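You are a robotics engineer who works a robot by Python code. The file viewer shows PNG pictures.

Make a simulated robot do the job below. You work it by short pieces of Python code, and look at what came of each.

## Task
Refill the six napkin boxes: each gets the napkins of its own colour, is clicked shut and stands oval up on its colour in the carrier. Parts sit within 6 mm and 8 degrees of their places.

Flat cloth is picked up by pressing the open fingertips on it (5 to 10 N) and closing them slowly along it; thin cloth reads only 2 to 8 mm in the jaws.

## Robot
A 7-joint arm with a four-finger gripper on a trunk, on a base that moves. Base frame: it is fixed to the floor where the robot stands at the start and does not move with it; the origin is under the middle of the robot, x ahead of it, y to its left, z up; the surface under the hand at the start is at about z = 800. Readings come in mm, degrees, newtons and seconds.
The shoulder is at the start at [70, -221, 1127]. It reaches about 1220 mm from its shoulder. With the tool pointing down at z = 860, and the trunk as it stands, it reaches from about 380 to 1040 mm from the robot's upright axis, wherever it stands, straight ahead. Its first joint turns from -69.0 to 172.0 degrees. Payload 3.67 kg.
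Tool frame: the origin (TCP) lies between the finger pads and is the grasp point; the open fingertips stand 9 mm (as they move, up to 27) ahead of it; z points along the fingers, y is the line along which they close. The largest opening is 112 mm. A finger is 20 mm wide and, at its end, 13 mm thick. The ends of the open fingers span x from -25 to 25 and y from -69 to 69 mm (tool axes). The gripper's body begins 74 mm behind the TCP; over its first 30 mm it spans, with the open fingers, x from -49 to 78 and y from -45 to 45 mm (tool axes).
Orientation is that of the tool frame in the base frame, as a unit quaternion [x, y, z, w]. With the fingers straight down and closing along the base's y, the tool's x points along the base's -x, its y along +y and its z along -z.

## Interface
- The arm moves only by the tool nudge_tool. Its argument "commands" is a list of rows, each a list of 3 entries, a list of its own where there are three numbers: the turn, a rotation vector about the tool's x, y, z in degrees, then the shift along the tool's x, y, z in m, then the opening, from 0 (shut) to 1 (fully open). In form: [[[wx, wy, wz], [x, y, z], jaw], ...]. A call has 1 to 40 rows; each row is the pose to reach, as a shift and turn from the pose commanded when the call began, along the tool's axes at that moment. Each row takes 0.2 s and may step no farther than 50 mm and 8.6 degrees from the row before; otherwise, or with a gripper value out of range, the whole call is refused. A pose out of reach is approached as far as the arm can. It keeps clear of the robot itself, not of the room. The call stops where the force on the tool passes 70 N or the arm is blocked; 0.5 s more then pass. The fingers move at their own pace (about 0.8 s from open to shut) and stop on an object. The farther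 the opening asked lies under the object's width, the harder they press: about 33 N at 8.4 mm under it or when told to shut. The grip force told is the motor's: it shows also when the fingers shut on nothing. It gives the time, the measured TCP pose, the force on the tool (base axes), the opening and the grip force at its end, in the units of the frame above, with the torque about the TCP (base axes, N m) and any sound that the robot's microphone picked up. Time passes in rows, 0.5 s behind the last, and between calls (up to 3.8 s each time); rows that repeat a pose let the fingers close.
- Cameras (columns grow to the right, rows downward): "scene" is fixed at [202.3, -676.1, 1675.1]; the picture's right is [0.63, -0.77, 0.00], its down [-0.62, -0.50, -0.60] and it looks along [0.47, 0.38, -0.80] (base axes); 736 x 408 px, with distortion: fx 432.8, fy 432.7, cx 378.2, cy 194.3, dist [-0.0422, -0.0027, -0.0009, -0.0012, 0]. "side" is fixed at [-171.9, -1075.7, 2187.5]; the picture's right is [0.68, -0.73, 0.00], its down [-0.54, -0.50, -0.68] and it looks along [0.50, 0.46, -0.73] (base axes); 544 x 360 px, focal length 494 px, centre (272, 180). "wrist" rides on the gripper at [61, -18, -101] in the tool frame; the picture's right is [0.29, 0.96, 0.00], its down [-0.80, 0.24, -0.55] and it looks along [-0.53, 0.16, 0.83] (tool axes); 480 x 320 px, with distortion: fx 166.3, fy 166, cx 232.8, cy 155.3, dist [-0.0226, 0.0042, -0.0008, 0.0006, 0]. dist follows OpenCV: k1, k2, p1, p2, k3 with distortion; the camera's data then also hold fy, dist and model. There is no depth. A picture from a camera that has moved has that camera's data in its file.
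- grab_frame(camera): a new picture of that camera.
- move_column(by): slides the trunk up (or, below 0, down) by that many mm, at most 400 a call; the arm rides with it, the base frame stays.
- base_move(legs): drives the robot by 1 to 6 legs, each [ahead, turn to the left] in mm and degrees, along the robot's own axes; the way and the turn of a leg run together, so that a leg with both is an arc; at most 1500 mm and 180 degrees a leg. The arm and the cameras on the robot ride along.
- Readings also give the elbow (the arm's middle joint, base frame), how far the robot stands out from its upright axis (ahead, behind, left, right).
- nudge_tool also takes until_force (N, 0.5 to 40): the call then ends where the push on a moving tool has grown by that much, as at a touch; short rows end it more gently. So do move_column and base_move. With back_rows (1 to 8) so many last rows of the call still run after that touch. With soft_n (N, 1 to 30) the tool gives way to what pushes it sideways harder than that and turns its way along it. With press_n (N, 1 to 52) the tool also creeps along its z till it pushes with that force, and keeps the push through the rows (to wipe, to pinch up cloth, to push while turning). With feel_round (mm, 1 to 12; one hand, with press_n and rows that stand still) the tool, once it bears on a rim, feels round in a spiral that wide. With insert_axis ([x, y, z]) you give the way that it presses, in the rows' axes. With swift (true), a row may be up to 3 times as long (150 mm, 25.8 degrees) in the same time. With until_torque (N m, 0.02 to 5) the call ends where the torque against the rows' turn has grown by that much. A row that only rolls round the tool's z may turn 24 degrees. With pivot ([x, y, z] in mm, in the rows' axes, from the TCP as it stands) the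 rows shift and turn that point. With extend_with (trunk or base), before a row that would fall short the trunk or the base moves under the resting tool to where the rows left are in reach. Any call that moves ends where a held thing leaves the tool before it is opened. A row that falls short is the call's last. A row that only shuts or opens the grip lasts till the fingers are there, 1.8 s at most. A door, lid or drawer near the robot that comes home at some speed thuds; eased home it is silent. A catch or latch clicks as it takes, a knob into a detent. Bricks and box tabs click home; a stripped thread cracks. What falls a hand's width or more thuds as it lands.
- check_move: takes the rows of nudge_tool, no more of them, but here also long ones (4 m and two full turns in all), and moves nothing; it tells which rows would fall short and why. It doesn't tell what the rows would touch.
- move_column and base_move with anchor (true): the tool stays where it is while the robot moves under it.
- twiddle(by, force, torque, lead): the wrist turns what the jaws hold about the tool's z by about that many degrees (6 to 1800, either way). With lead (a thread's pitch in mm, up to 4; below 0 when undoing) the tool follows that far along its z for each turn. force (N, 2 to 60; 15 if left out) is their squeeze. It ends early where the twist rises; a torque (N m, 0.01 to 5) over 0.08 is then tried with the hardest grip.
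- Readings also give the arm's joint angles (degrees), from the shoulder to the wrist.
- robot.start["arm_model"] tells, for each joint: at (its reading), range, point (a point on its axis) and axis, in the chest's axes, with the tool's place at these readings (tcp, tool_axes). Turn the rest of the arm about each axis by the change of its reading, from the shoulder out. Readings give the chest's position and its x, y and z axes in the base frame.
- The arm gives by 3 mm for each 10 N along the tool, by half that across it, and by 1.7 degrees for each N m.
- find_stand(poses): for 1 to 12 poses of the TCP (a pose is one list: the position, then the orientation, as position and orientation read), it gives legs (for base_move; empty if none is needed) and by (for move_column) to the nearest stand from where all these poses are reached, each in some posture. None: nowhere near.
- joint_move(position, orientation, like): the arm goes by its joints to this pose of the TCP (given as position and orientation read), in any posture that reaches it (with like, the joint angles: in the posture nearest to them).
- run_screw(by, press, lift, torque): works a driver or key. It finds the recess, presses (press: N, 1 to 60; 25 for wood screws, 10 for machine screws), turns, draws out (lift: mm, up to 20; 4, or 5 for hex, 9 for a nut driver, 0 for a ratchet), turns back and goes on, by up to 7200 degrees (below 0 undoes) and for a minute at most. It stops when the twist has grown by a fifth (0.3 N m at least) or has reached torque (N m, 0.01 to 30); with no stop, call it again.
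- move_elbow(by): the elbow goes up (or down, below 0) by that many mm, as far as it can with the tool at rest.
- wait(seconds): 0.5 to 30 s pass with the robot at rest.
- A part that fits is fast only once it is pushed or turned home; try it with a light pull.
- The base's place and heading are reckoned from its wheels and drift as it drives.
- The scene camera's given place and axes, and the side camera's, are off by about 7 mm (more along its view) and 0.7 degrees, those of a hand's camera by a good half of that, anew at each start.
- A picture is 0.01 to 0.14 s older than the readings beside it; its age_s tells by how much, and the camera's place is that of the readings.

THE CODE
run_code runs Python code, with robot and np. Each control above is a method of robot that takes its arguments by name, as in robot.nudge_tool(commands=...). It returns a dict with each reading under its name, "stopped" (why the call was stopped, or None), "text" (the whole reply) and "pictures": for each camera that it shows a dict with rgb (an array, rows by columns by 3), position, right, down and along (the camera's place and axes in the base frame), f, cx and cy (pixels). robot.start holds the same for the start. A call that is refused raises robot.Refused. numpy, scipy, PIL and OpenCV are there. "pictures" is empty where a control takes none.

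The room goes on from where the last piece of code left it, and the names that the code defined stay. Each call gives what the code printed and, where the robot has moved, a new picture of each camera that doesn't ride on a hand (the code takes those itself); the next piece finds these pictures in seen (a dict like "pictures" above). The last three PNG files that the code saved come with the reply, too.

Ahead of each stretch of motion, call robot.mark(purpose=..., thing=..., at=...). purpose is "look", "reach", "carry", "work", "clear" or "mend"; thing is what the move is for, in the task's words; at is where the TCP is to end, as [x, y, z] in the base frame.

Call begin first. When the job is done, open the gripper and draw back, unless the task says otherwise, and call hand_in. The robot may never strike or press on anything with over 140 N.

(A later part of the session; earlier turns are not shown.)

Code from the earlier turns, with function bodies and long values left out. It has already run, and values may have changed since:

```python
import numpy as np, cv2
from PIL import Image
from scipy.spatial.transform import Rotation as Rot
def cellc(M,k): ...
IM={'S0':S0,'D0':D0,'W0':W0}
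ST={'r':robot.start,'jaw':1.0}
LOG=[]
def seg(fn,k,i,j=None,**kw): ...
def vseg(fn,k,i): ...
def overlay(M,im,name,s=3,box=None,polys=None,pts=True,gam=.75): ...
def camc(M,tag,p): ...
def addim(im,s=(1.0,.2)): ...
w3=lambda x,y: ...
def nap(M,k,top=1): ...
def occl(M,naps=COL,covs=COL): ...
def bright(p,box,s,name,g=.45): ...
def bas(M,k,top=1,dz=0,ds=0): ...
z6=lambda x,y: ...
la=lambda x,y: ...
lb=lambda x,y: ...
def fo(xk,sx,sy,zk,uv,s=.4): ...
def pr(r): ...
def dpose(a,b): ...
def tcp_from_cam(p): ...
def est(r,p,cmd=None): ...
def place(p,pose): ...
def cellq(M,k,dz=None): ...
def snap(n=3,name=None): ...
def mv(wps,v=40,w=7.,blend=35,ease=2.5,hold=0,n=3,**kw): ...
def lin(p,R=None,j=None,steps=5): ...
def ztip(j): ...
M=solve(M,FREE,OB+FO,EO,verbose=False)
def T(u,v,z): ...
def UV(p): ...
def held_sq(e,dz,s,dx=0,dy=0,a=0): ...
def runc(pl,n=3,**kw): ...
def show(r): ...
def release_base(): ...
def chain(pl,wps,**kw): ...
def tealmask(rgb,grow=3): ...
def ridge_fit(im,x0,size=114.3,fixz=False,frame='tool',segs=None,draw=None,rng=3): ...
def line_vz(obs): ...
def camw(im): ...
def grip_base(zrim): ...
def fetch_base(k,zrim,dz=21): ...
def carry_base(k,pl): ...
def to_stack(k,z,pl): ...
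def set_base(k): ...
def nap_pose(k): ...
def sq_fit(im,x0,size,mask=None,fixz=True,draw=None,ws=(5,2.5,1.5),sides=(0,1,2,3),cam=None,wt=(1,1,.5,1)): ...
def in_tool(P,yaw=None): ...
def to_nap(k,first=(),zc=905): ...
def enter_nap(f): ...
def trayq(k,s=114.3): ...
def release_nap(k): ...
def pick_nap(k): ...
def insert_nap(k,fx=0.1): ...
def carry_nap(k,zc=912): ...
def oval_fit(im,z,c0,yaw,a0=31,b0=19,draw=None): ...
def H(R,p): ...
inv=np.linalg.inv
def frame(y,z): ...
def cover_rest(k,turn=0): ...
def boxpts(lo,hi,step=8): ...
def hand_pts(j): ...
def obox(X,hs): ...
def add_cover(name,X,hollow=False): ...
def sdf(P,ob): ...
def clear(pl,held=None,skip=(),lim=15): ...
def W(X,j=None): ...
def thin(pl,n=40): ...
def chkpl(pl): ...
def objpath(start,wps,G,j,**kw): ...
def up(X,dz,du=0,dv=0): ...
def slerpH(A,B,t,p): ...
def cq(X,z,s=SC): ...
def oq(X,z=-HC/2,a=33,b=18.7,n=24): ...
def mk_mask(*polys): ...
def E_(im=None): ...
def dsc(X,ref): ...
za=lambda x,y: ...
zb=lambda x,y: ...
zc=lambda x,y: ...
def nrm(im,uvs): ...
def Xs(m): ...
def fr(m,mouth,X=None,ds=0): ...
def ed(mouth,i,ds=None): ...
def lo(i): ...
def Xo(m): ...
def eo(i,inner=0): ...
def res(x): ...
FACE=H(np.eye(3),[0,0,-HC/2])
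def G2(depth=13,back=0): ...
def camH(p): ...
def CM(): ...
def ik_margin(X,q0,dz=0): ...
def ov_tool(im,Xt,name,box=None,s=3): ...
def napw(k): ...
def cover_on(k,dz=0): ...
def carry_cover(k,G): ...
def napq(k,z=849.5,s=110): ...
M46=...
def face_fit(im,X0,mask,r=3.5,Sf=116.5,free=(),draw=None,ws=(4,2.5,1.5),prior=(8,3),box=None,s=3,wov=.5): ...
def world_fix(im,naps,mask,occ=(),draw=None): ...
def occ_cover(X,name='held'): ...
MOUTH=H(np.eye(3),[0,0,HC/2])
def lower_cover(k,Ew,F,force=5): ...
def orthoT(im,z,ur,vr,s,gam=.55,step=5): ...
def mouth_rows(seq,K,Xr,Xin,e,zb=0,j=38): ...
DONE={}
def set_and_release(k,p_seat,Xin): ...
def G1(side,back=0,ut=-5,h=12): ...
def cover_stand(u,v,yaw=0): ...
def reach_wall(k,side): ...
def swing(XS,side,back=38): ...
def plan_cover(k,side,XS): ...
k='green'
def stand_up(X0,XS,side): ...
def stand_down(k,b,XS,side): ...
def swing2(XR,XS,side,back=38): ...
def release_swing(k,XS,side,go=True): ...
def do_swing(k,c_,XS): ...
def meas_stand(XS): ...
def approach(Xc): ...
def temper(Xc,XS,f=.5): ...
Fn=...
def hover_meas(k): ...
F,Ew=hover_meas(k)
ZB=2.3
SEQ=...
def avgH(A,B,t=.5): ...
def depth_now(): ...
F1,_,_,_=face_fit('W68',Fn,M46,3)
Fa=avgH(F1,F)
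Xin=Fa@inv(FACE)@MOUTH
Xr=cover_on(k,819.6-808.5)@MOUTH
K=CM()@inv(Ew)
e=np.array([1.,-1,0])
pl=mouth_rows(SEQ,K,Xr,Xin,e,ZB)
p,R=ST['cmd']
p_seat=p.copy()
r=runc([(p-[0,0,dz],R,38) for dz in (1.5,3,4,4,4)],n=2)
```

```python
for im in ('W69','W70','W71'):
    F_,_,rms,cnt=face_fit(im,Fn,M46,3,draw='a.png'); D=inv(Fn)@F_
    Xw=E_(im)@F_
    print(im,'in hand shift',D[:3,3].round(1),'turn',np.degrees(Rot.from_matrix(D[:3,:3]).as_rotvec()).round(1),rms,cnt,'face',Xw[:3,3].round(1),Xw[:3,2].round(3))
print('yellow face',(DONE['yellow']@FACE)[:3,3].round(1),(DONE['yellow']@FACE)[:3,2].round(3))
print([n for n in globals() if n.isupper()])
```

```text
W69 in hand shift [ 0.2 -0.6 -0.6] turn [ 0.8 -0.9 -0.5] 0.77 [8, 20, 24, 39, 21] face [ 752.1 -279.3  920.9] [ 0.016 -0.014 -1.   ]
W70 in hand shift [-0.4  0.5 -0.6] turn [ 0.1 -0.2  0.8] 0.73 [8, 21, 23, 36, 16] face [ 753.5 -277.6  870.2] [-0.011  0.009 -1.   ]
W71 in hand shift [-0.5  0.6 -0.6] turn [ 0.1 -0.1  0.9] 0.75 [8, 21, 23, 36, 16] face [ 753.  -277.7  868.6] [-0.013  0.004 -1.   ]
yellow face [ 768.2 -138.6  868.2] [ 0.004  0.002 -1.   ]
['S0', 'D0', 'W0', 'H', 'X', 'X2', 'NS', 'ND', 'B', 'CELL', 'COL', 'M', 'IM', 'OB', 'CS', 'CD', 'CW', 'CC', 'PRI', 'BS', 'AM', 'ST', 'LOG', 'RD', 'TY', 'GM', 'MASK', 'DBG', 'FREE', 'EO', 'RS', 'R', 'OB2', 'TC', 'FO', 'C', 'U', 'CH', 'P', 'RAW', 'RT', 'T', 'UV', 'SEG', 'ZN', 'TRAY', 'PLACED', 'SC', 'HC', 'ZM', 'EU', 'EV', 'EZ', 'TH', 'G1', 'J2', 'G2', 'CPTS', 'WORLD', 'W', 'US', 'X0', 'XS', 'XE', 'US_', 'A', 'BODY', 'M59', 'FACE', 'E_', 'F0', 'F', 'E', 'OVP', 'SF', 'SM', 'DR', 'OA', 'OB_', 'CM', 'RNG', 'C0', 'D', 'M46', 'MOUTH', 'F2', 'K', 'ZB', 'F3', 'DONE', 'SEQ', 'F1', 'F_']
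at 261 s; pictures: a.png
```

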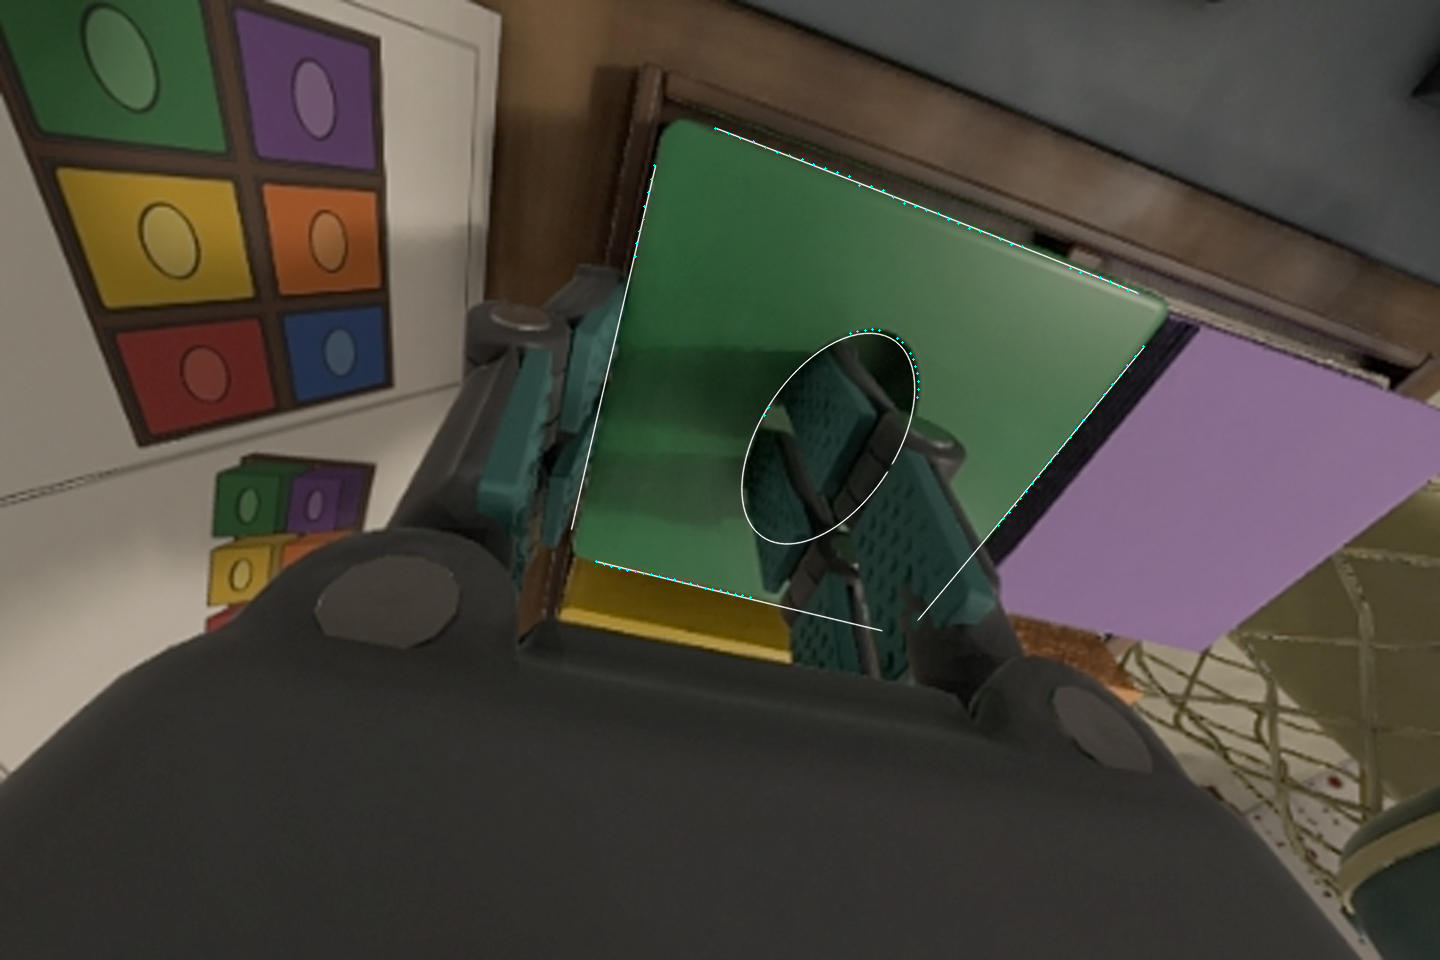

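```python
p=p_seat; R=ST['cmd'][1]
r=runc([(p-[0,0,dz],R,38) for dz in (5,6,7,8,8,8)],n=2); print(r.get('heard'),r.get('mean force'),r['position'])
```

```text
t 262.1 p [786.9, -282.0, 879.8] z [0.016, 0.003, -1.0] yaw 83.1 F [-0.2, -2.2, 15.2] T [-0.07, 0.21, 0.01] w 46.1 g 31.2 stop: 
    {'mean force': [-0.32, -2.09, 15.38]}
    W72 est [ 787.3 -282.4  879.5] est-cmd [ 0.31 -0.66  6.91 -0.05  0.45  0.12]
None [-0.32, -2.09, 15.38] [786.9, -282.0, 879.8]
at 262 s; pictures: scene, side
```

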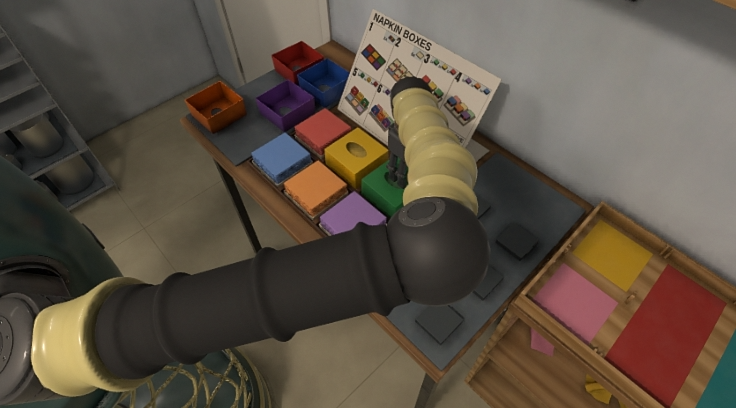

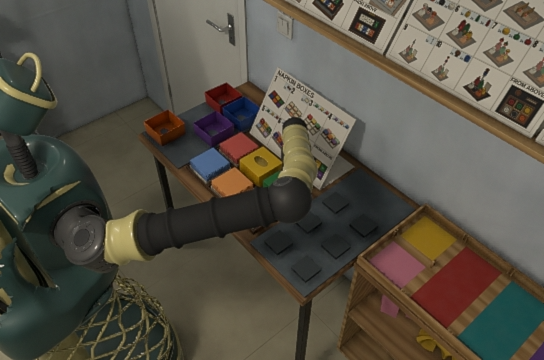

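```python
robot.mark(purpose='work',thing=k+' box',at=(p+[0,0,4]).tolist())
r=runc([(p+[0,0,dz],R,38) for dz in (-3,1,4,4,4,4,4,4)],n=3); print(r.get('heard'),r.get('mean force'),r['position'])
F_,_,rms,cnt=face_fit(ST['im'],Fn,M46,3,draw='a.png')
```

```text
t 263.8 p [786.2, -282.4, 884.8] z [0.02, 0.007, -1.0] yaw 83.3 F [0.0, -0.8, -1.5] T [0.01, 0.0, -0.04] w 46.1 g 31.0 stop: 
    {'mean force': [-0.05, -0.14, -0.83]}
    W73 est [ 787.  -282.1  884.4] est-cmd [ 0.06 -0.42 -0.18  0.18  0.19  0.12]
None [-0.05, -0.14, -0.83] [786.2, -282.4, 884.8]
at 264 s; pictures: scene, side, a.png
```

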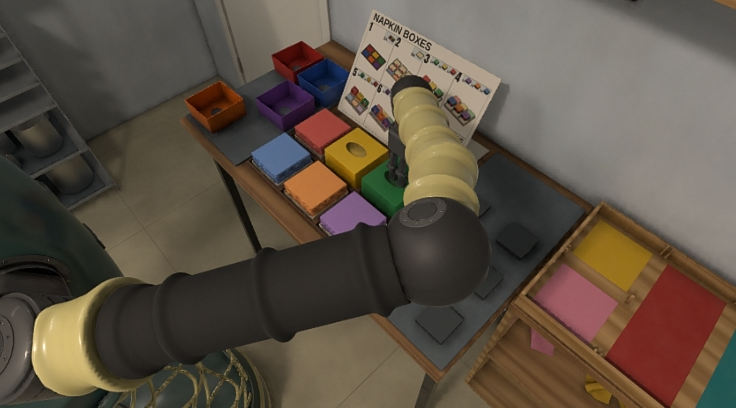

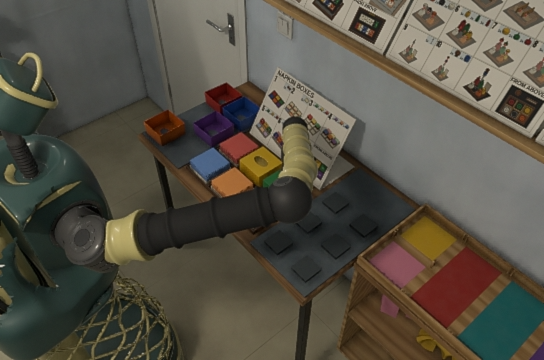

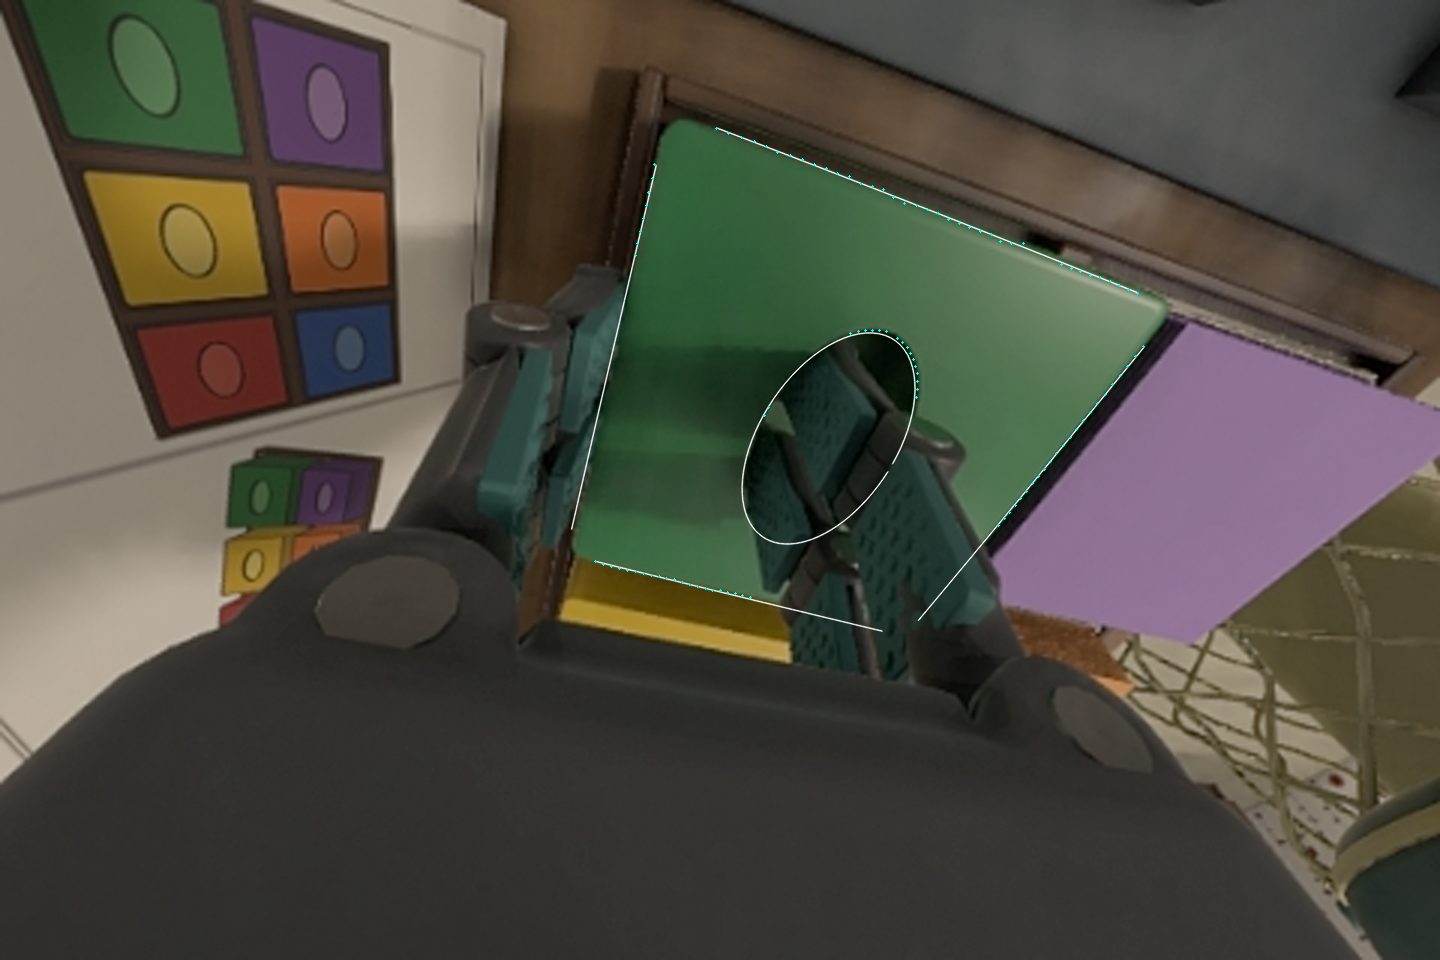

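```python
w_=robot.wait(seconds=1.5); print(w_['force'],w_.get('mean force'),w_.get('heard'))
def crop(im,box,s,g=.55):
    o=cv2.resize(IM[im]['rgb'][box[1]:box[3],box[0]:box[2]],None,fx=s,fy=s,interpolation=cv2.INTER_CUBIC); return (255*(o/255.)**g).astype(np.uint8)
Image.fromarray(np.vstack([crop(i,(190,10,480,140),5) for i in ('W72','W73')])).save('a.png')
Image.fromarray(np.hstack([crop(i,(165,15,245,225),6) for i in ('W70','W72','W73')])).save('b.png')
```

```text
[-0.4, 0.0, -0.4] [0.08, 0.18, -0.63] None
at 265 s; pictures: scene, side, a.png, b.png
```

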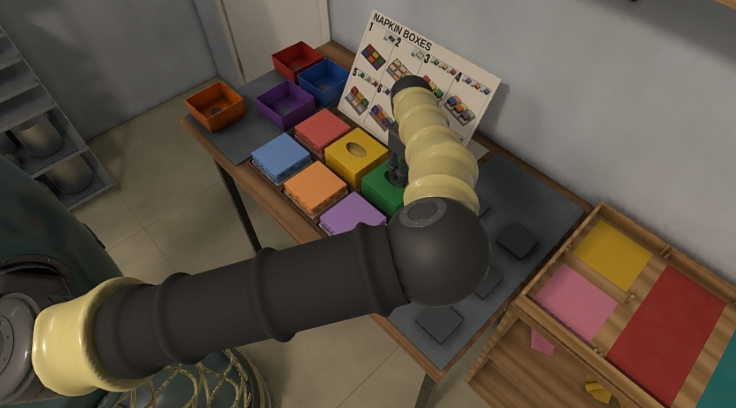

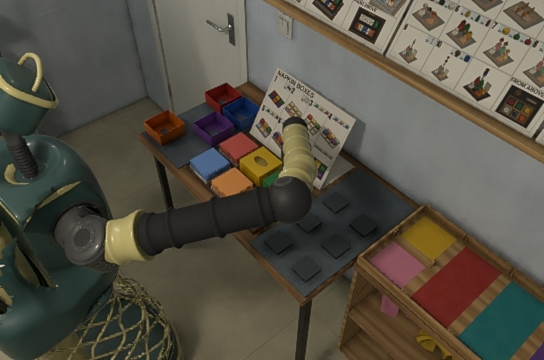

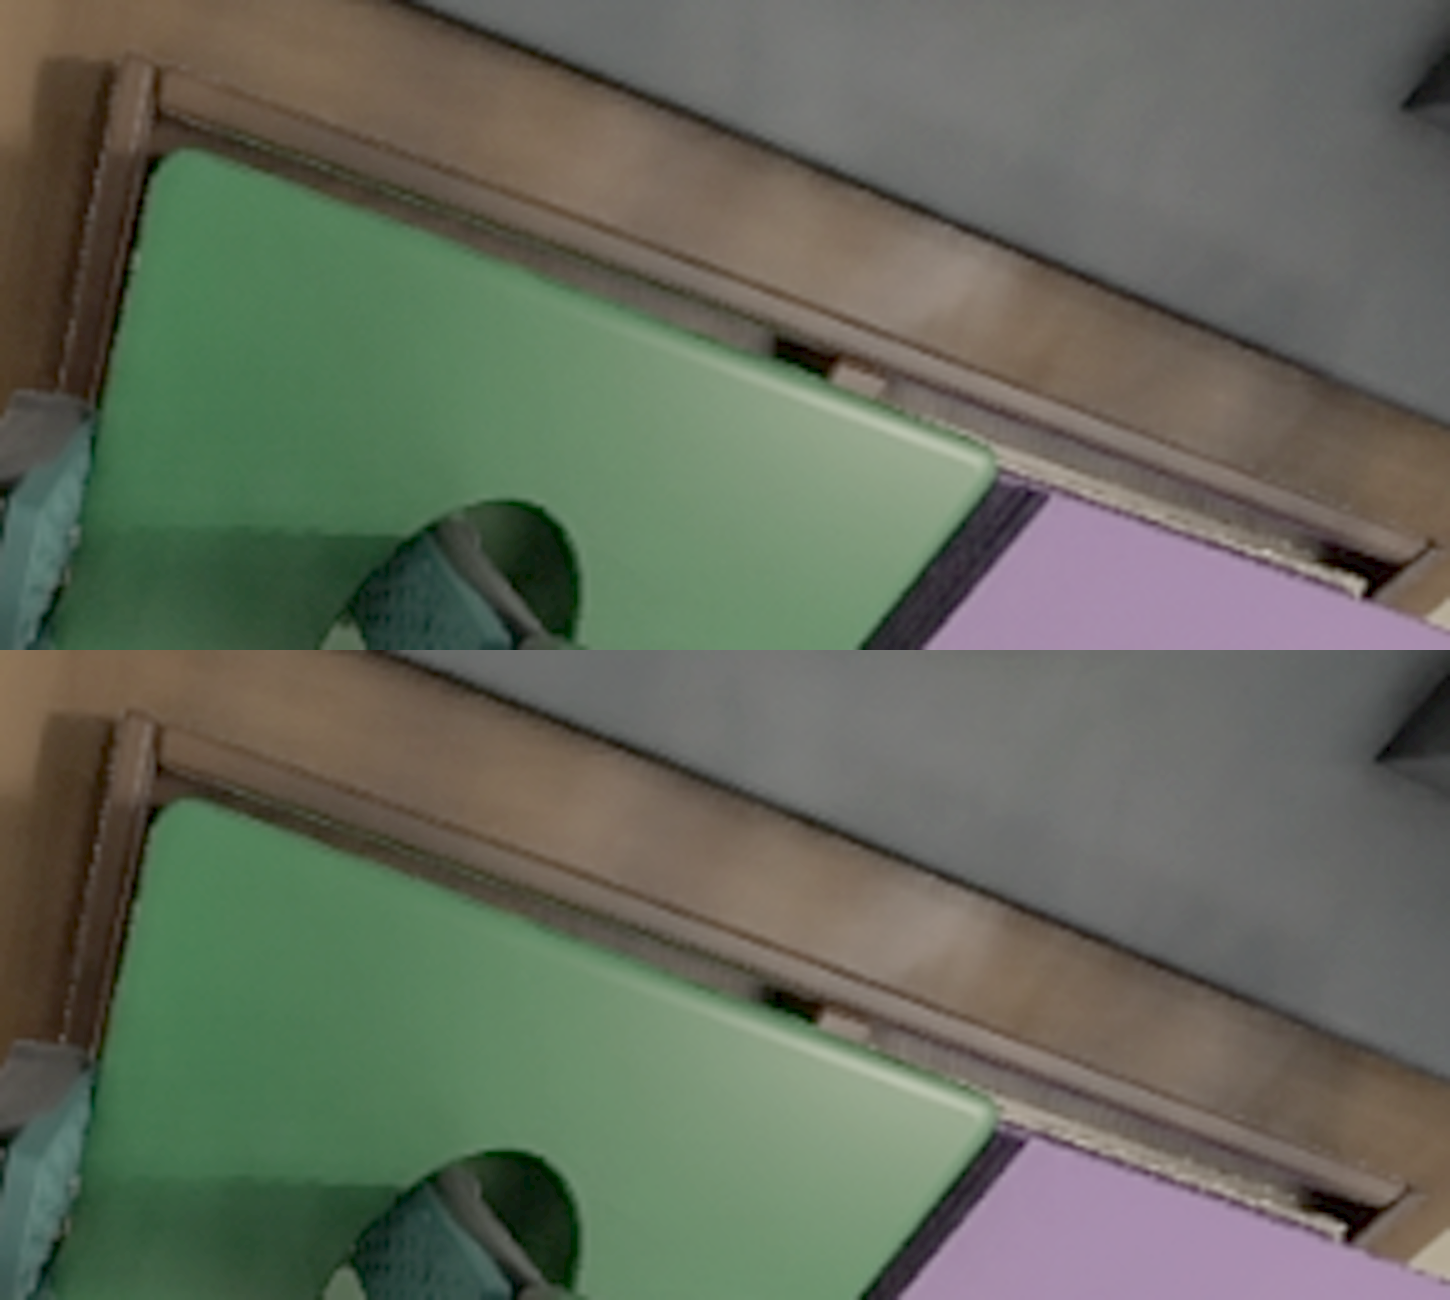

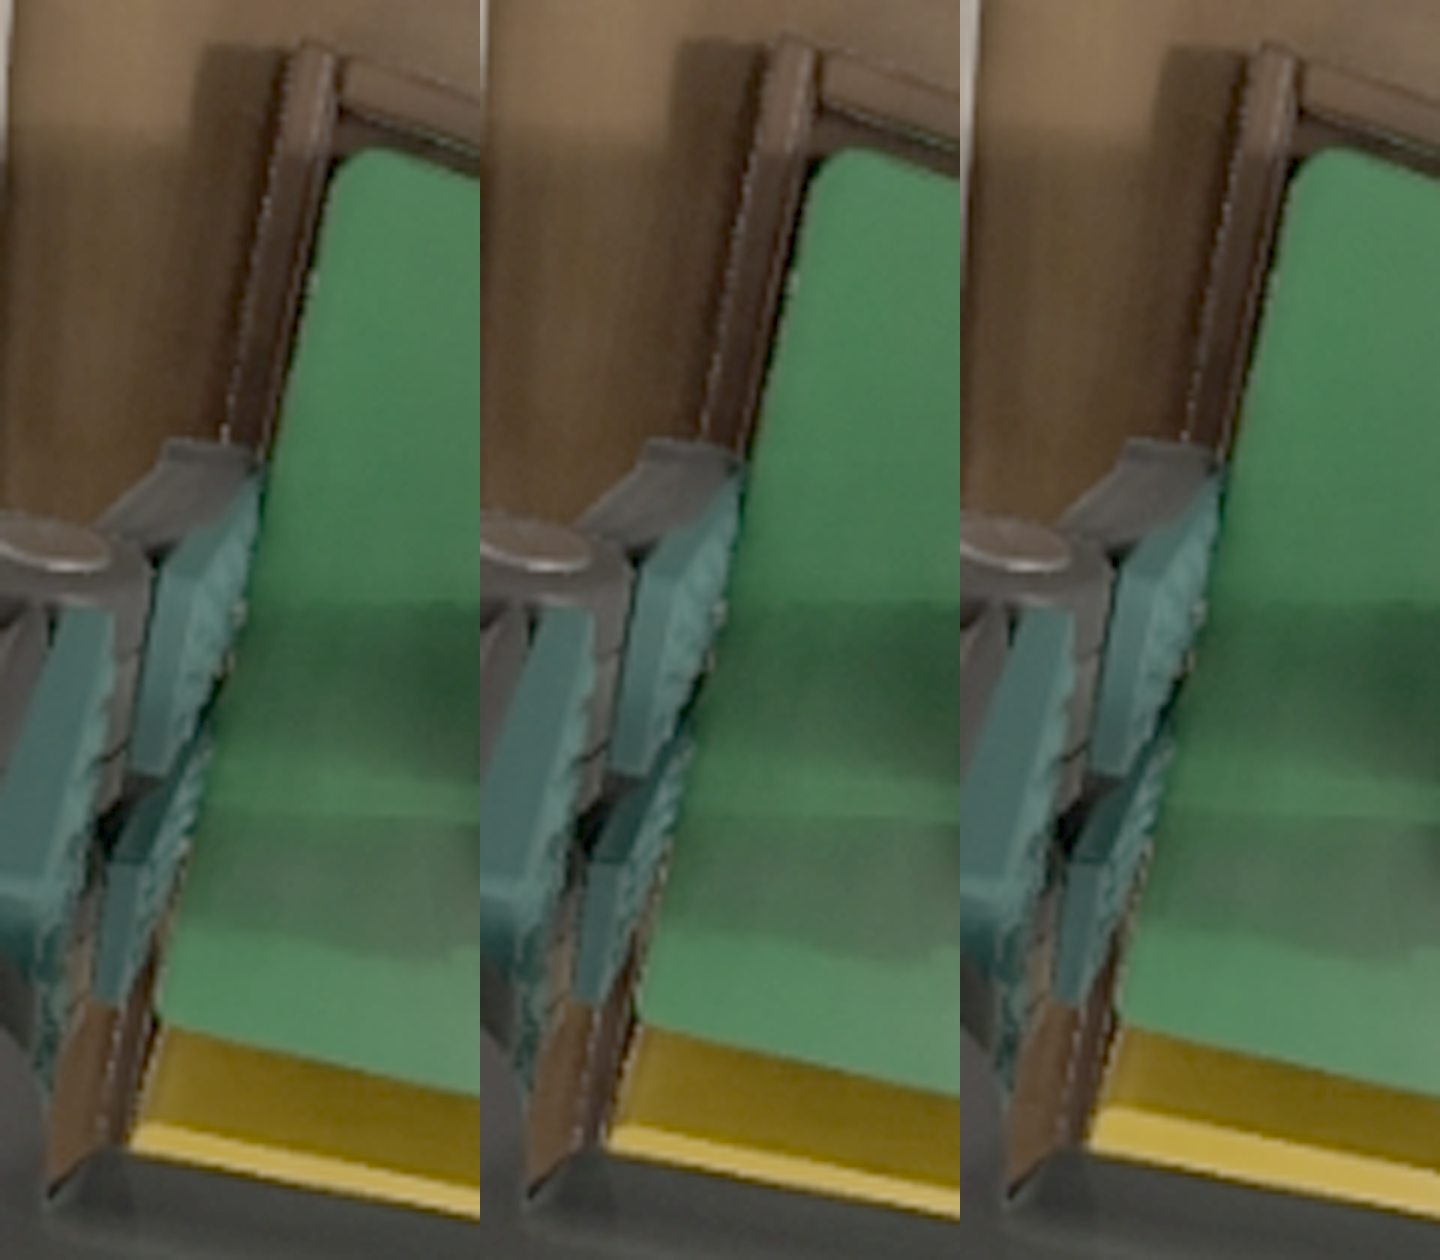

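```python
for L in LOG[-16:]:
    R_=Rot.from_quat(L['orientation']).as_matrix(); print(L['t'],L['position'],R_[:,2].round(3),L['force'],L.get('heard'))
for im in [n for n in IM if n.startswith('W') and n[1:].isdigit()][56:]:
    p_,R_=IM[im]['pose']; print(im,p_.round(1),R_[:,2].round(3),np.degrees(np.arctan2(-R_[0,1],R_[1,1])).round(1))
ks=[n for n in IM if n.startswith('W') and n[1:].isdigit()]
th=[cv2.putText(cv2.resize(IM[n]['rgb'],(240,160)).copy(),n,(3,150),0,.6,(255,255,0),2) for n in ks[:42]]
Image.fromarray(np.vstack([np.hstack(th[i:i+6]) for i in range(0,42,6)])).save('a.png')
```

```text
223.2 [801.1, -141.2, 881.5] [ 0.042 -0.008 -0.999] [0.5, 1.0, 1.5] snap
224.2 [801.0, -141.1, 881.5] [ 0.04  -0.01  -0.999] [0.9, -2.3, 7.0] None
225.9 [802.3, -143.0, 885.3] [ 0.045 -0.008 -0.999] [0.1, 0.0, -1.5] None
226.6 [802.9, -142.8, 880.7] [ 0.046 -0.007 -0.999] [-0.1, -0.6, 2.4] None
228.5 [801.2, -144.0, 904.9] [ 0.045 -0.006 -0.999] [0.2, -0.1, -0.4] None
234.1 [801.6, 346.7, 873.9] [ 0.634 -0.116 -0.764] [2.3, 1.8, 3.4] None
238.3 [697.4, 211.0, 900.1] [-0.743  0.056 -0.667] [0.7, -0.7, -0.1] None
239.7 [698.7, 210.3, 893.7] [-0.746  0.059 -0.663] [-0.4, 0.2, 1.1] None
241.7 [722.5, 207.9, 917.3] [-0.745  0.055 -0.665] [-0.3, -0.4, 0.1] None
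246.8 [574.8, 163.7, 896.9] [ 0.994 -0.107  0.017] [-0.4, -0.5, 0.3] None
249.7 [614.3, 158.8, 902.5] [ 0.994 -0.102  0.046] [-0.5, -0.9, 1.5] None
255.1 [786.3, -281.4, 933.1] [ 0.032 -0.003 -0.999] [0.2, 0.2, -1.4] None
259.7 [786.7, -282.2, 880.8] [ 0.019  0.006 -1.   ] [0.0, -0.7, 0.6] None
260.8 [786.9, -282.0, 879.9] [ 0.016  0.003 -1.   ] [1.9, -1.4, 8.2] None
262.1 [786.9, -282.0, 879.8] [ 0.016  0.003 -1.   ] [-0.2, -2.2, 15.2] None
263.8 [786.2, -282.4, 884.8] [ 0.02   0.007 -1.   ] [0.0, -0.8, -1.5] None
W56 [592.  164.4 903.4] [ 0.988 -0.144  0.056] -98.6
W57 [596.9 163.3 903.2] [ 0.988 -0.144  0.062] -92.8
W58 [ 802.5 -143.4  931.8] [ 0.034 -0.006 -0.999] 83.3
W59 [ 797.  -147.3  895.7] [ 0.072  0.025 -0.997] 82.7
W60 [ 801.9 -142.6  881.5] [ 0.042 -0.008 -0.999] 82.9
W61 [ 801.8 -142.5  881.4] [ 0.042 -0.009 -0.999] 82.9
W62 [ 802.4 -142.9  886. ] [ 0.045 -0.007 -0.999] 82.9
W63 [ 802.6 -143.1  881. ] [ 0.044 -0.007 -0.999] 82.9
W64 [802.2 346.  873.6] [ 0.635 -0.116 -0.764] -8.3
W65 [697.6 210.3 899.7] [-0.743  0.057 -0.667] -4.4
W66 [698.1 210.4 894.2] [-0.746  0.057 -0.663] -4.6
W67 [576.  163.6 897.7] [ 0.994 -0.108  0.015] -100.4
W68 [615.4 159.  903.3] [ 0.994 -0.101  0.048] -100.2
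W69 [ 787.1 -282.4  932.5] [ 0.034 -0.002 -0.999] 83.9
W70 [ 787.8 -282.3  881.2] [ 0.019  0.007 -1.   ] 83.1
W71 [ 787.3 -282.4  879.6] [ 0.017  0.002 -1.   ] 83.2
W72 [ 787.3 -282.4  879.5] [ 0.015  0.003 -1.   ] 83.2
W73 [ 787.  -282.1  884.4] [ 0.02   0.007 -1.   ] 83.2
at 265 s; pictures: a.png
```

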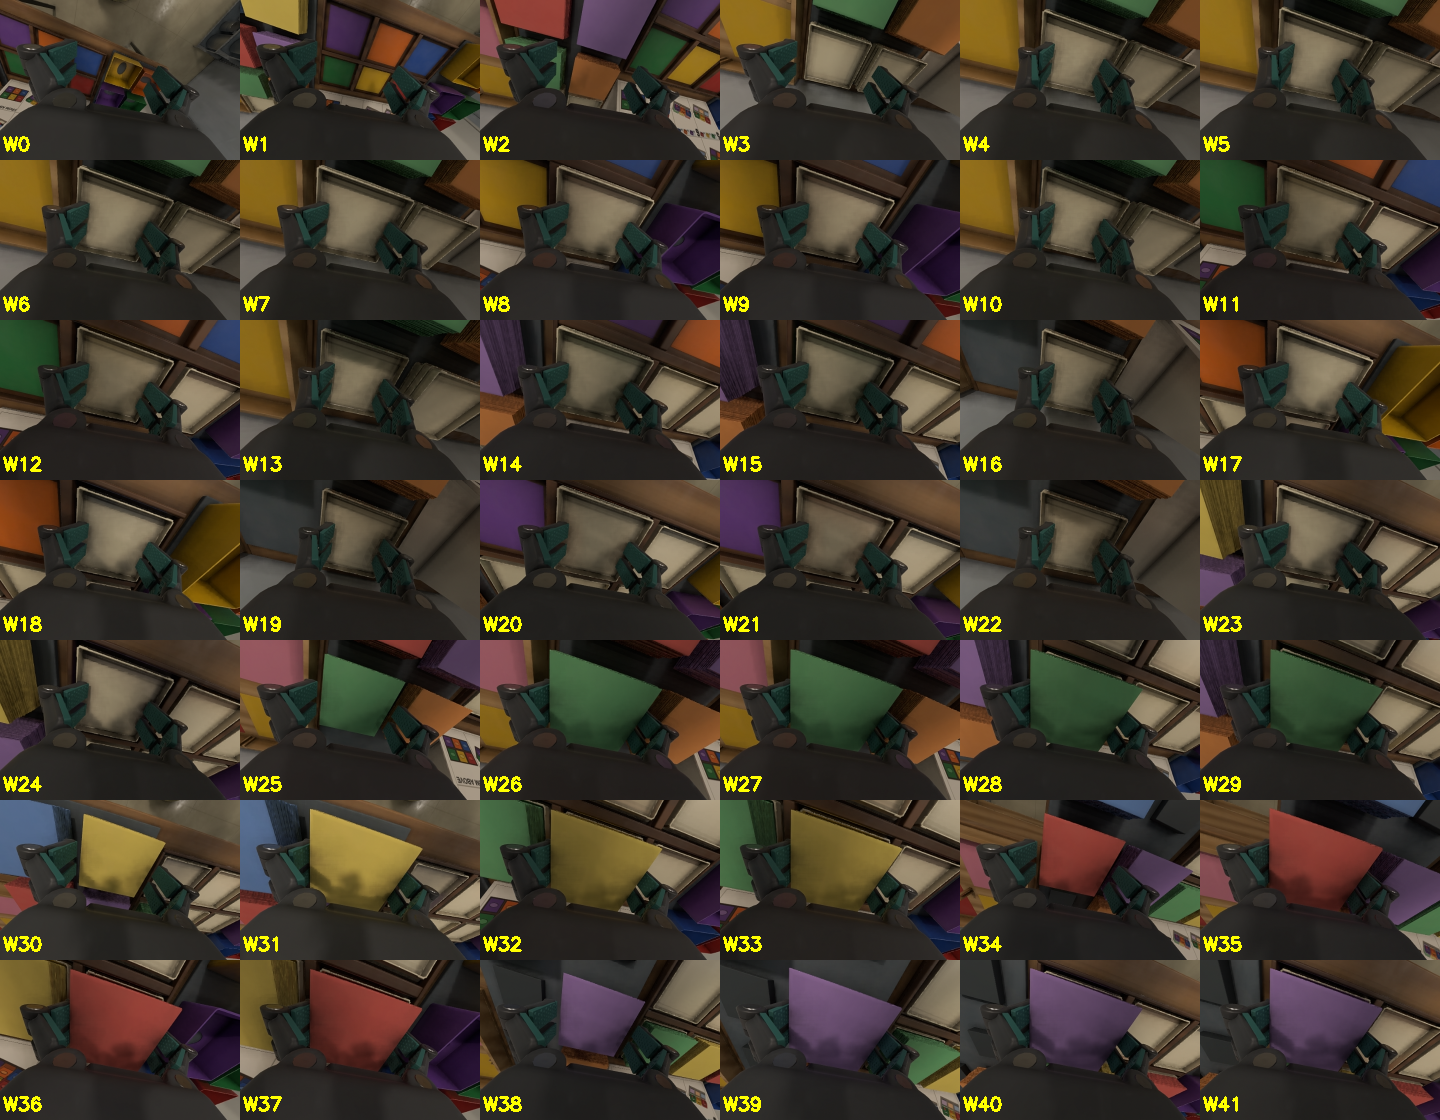

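```python
def edges(im):
    g=np.log(IM[im]['rgb'].astype(float)+15); g=cv2.resize(g,None,fx=4,fy=4,interpolation=cv2.INTER_CUBIC)[80:900,700:1680]
    g=cv2.GaussianBlur(g,(0,0),2); e_=np.sqrt((cv2.Sobel(g,-1,1,0)**2+cv2.Sobel(g,-1,0,1)**2).sum(2)); return np.clip(e_*400,0,255).astype(np.uint8)
ea,eb=edges('W61'),edges('W72')
o=np.dstack([ea,eb,eb]); Image.fromarray(cv2.resize(o,None,fx=1.4,fy=1.4)).save('a.png')
Image.fromarray(crop('W61',(150,0,480,230),4)).save('b.png')
Image.fromarray(np.vstack([crop('W14',(160,10,480,230),4)])).save('c.png')
```

```text
at 265 s; pictures: a.png, b.png, c.png
```

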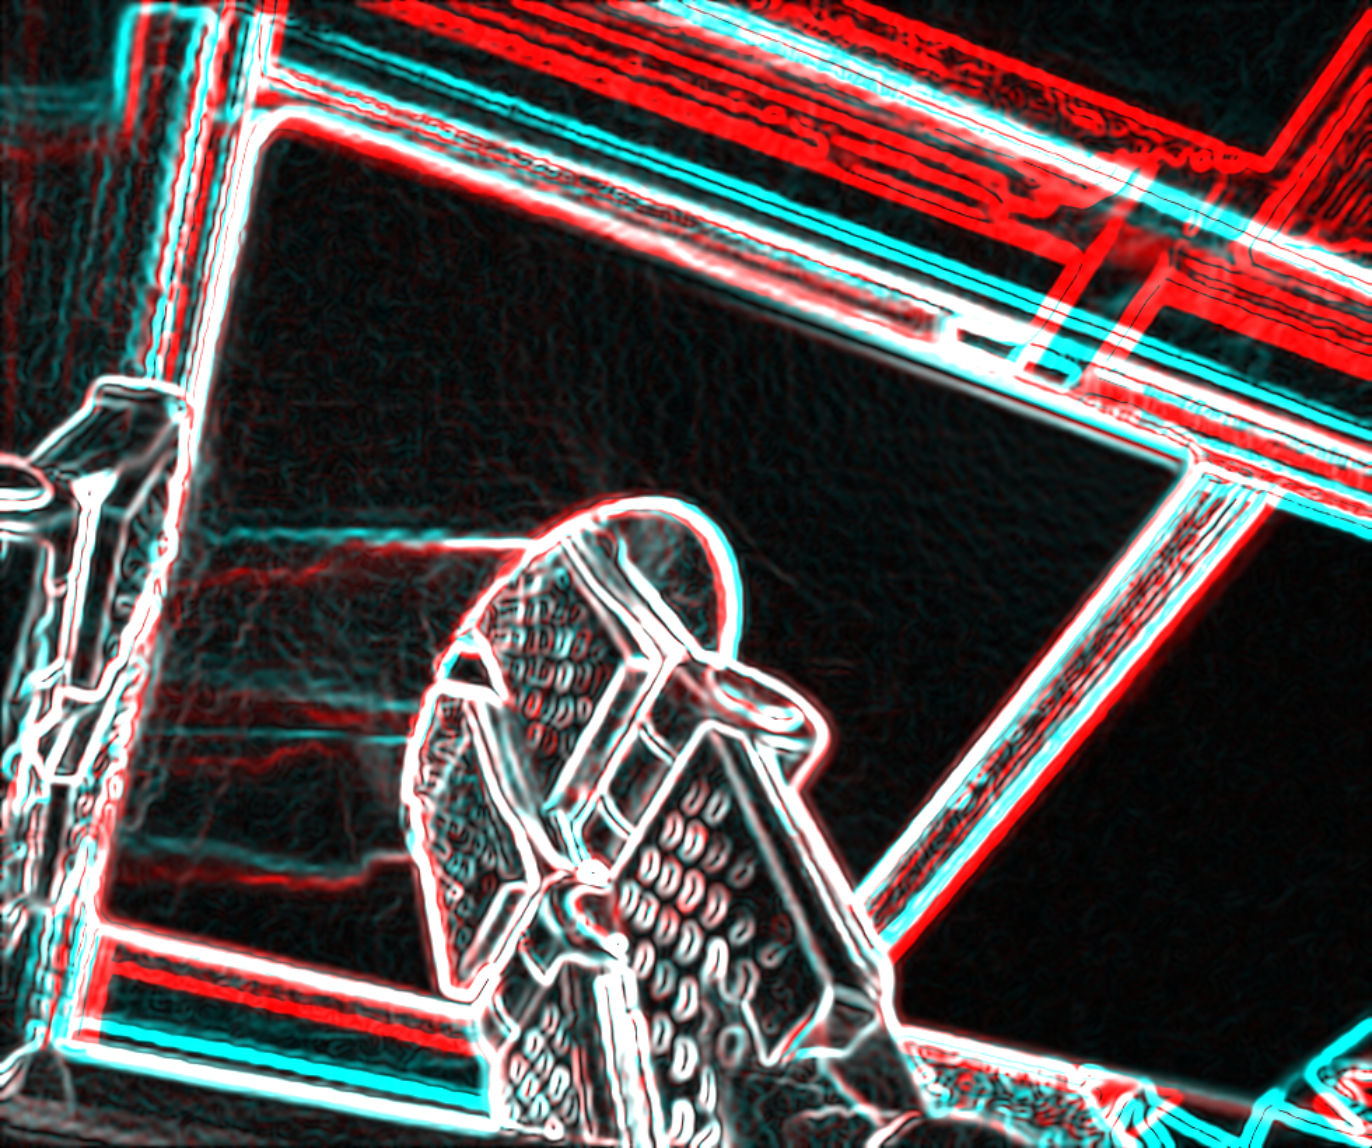

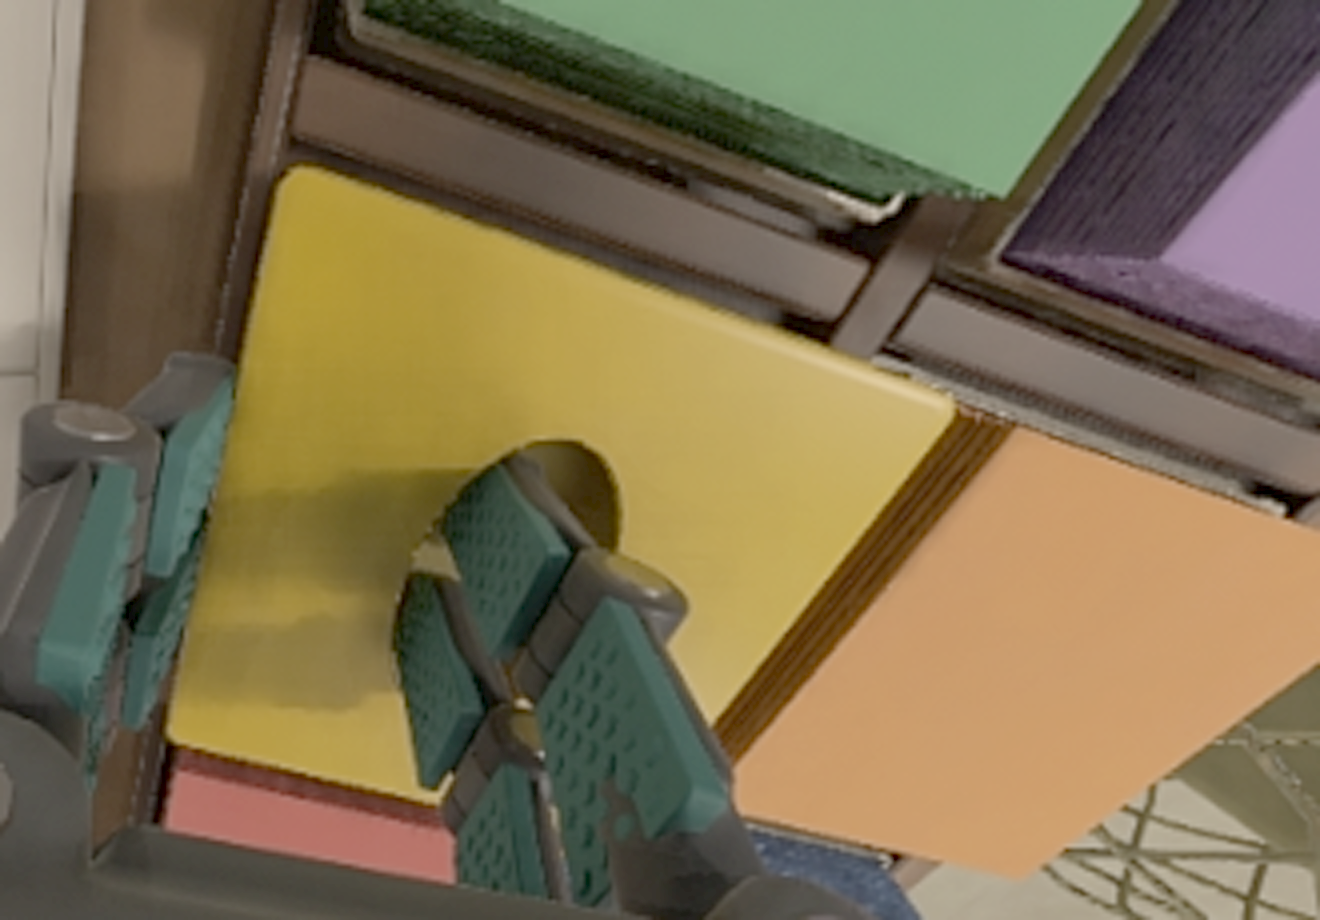

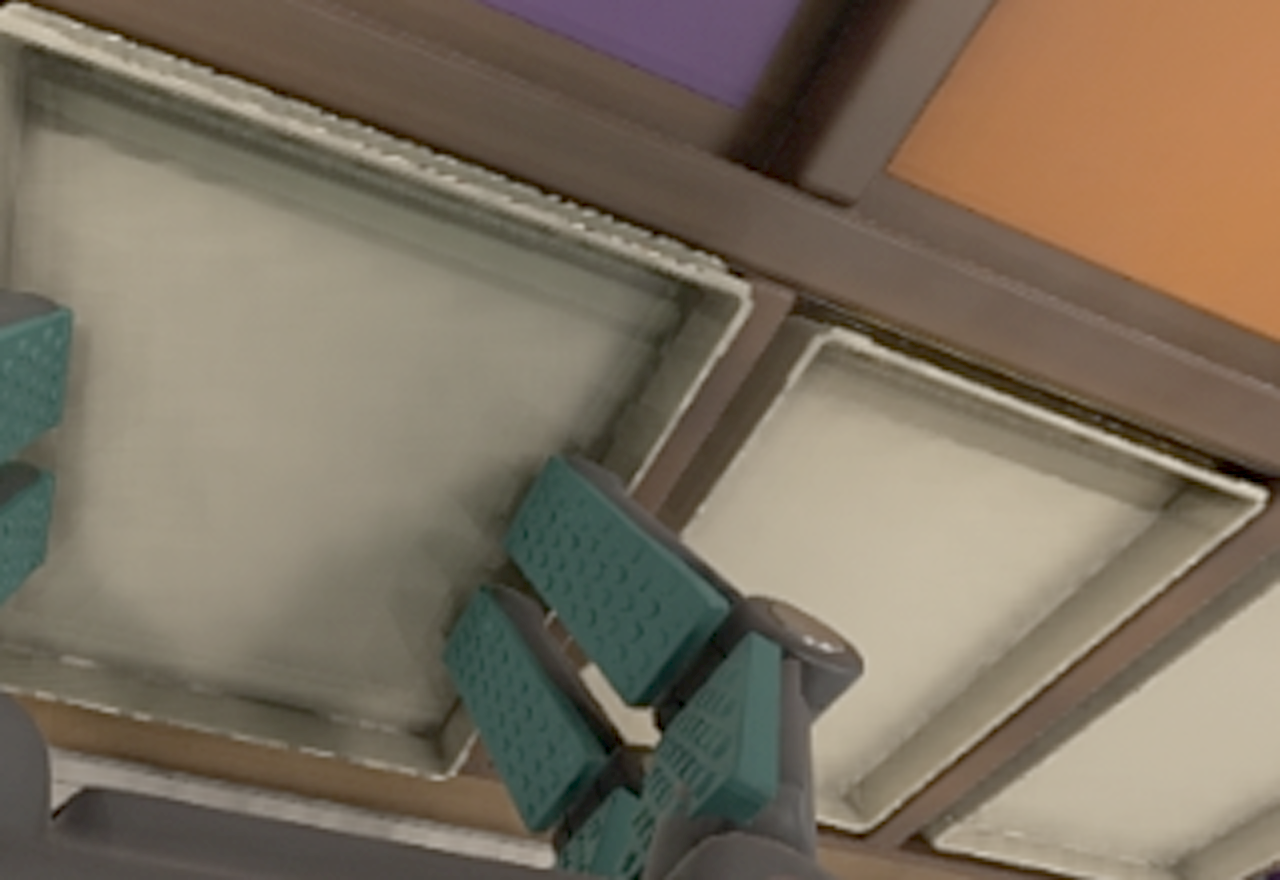

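```python
Xy=inv(E_('W63'))@DONE['yellow']@MOUTH
zf=E_('W61')[:3,:3].T@[0,0,-1.]; ax=np.cross(Xy[:3,2],zf)
XIN=H(Rot.from_rotvec(ax).as_matrix()@Xy[:3,:3],Xy[:3,3])
D=inv(inv(G2())@MOUTH)@XIN; print('XIN',D[:3,3].round(2),np.degrees(Rot.from_matrix(D[:3,:3]).as_rotvec()).round(2))
print('yellow seated mouth',(E_('W61')@XIN)[:3,3].round(1))
Xin=XIN
fix=Ew@inv(E_('W69')); Ewn=fix@E_(); K=CM()@inv(Ewn)
Mn=Ewn@Xin; print('mouth now',Mn[:3,3].round(1),Mn[:3,2].round(3),'off cell',(Mn[:3,3]-cellc(M,k))[:2].round(1), depth_now())
D72=inv(Xr)@fix@E_('W72')@Xin; print('was',D72[:3,3].round(1),np.degrees(Rot.from_matrix(D72[:3,:3]).as_rotvec()).round(1))
D61=inv(cover_on('yellow',819.6-808.5)@MOUTH)@E_('W61')@Xin; print('yellow',D61[:3,3].round(1),np.degrees(Rot.from_matrix(D61[:3,:3]).as_rotvec()).round(1))
```

```text
XIN [0.38 0.54 0.26] [-0.22  0.61 -0.5 ]
yellow seated mouth [ 767.5 -137.9  811. ]
mouth now [ 751.9 -278.4  814.1] [-0.022  0.016 -1.   ] off cell [ 0.  -0.2] (array([0.7, 0.5, 7.8]), array([-0.8,  1.3, -0. ]))
was [ 0.7 -0.  10.3] [-0.5  1.6 -0. ]
yellow [0.2 1.2 8.6] [-0.  -0.  -0.2]
at 265 s; pictures: none, as the robot has not moved
```

```python
Xr=Xr@H(np.eye(3),[.6,.4,0])
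pl=mouth_rows([(0,7.6,0),(0,7.8,0),(0,9,0),(0,10.2,0),(0,11.4,0),(0,12.6,0),(0,13.8,0),(0,15,0),(0,16,0)],K,Xr,Xin,e,ZB)
robot.mark(purpose='mend',thing=k+' box',at=pl[5][0].tolist())
r=runc(pl,until_force=8,n=3); print(r.get('heard'),r['stopped'],depth_now())
```

```text
t 267.7 p [786.0, -280.3, 882.9] z [0.042, -0.011, -0.999] yaw 83.1 F [1.1, -0.3, 0.5] T [0.02, 0.03, 0.05] w 46.1 g 30.8 stop: stopped in row 9: the force on the tool changed by as much as was aske
    W74 est [ 785.8 -280.4  882.4] est-cmd [ 0.25  0.38 -0.31  0.11  0.14  0.14]
None stopped in row 9: the force on the tool changed by as much as was asked; the commanded pose now lies on the row's line, as far along as the tool got (array([ 0. ,  0. , 10.5]), array([-0.,  0., -0.]))
at 268 s; pictures: scene, side
```

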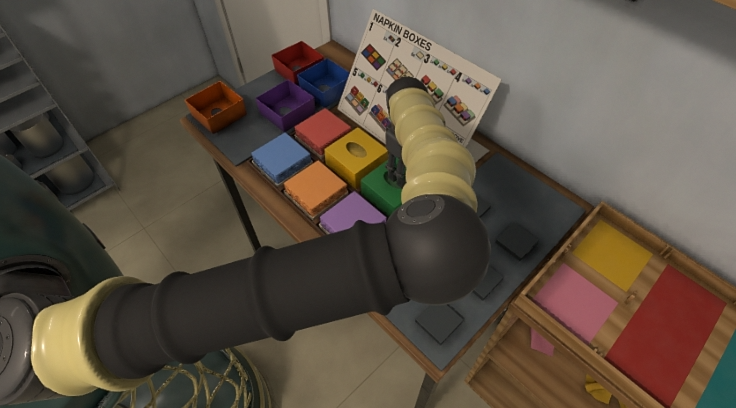

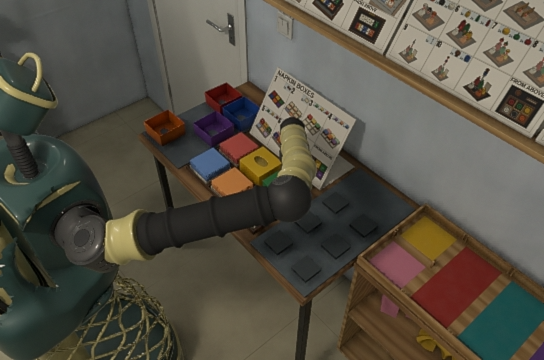

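```python
def cop(r):
    Fo=np.array(r.get('mean force',r['force'])); Tq=np.array(r['wrist_torque']); rz=-.072
    rx=(rz*Fo[0]-Tq[1])/Fo[2]; ry=(Tq[0]+rz*Fo[1])/Fo[2]; return np.round(np.array([rx,ry])*1000)
p,R=ST['cmd']; p_seat=p.copy()
robot.mark(purpose='work',thing=k+' box',at=(p-[0,0,2]).tolist())
r=runc([(p-[0,0,dz],R,38) for dz in (2,4,6,8,8,8,8)],n=2); print(r.get('heard'),r.get('mean force'),r['position'],cop(r))
```

```text
t 269.1 p [785.5, -280.7, 880.2] z [0.031, -0.002, -1.0] yaw 83.4 F [4.1, -7.9, 15.3] T [0.15, 0.59, -0.04] w 46.1 g 31.2 stop: 
    {'mean force': [4.33, -6.31, 14.56], 'heard': 'snap'}
    W75 est [ 785.1 -280.6  880.5] est-cmd [-0.38  0.09  5.78  0.61  0.7   0.22]
snap [4.33, -6.31, 14.56] [785.5, -280.7, 880.2] [-62.  42.]
at 269 s; pictures: scene, side
```

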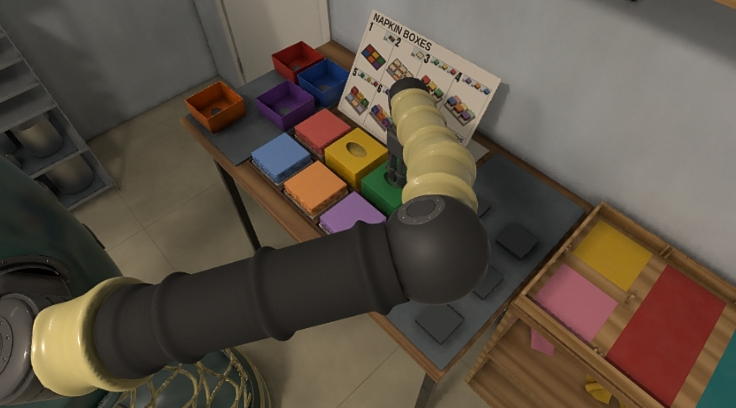

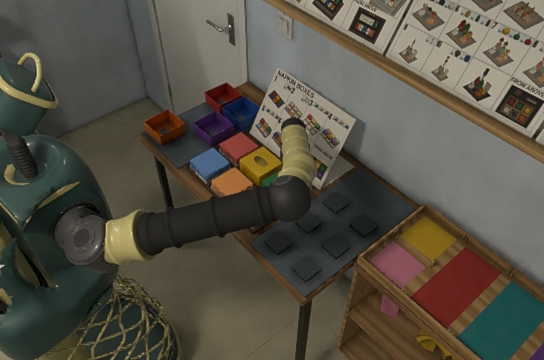

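```python
p=p_seat-[0,0,1.5]
robot.mark(purpose='work',thing=k+' box',at=(p+[0,0,4]).tolist())
r=runc([(p+[0,0,dz],R,38) for dz in (-2,2,4.5,4.5,4.5,4.5,4.5,4.5)],n=0); print(r.get('heard'),r.get('mean force'),r['position'])
```

```text
t 270.8 p [785.0, -282.0, 883.9] z [0.045, -0.011, -0.999] yaw 83.4 F [0.5, -0.9, -1.1] T [0.0, -0.02, 0.01] w 46.1 g 31.0 stop: 
    {'mean force': [0.09, -0.02, -0.41], 'heard': 'pop'}
pop [0.09, -0.02, -0.41] [785.0, -282.0, 883.9]
at 271 s; pictures: scene, side
```

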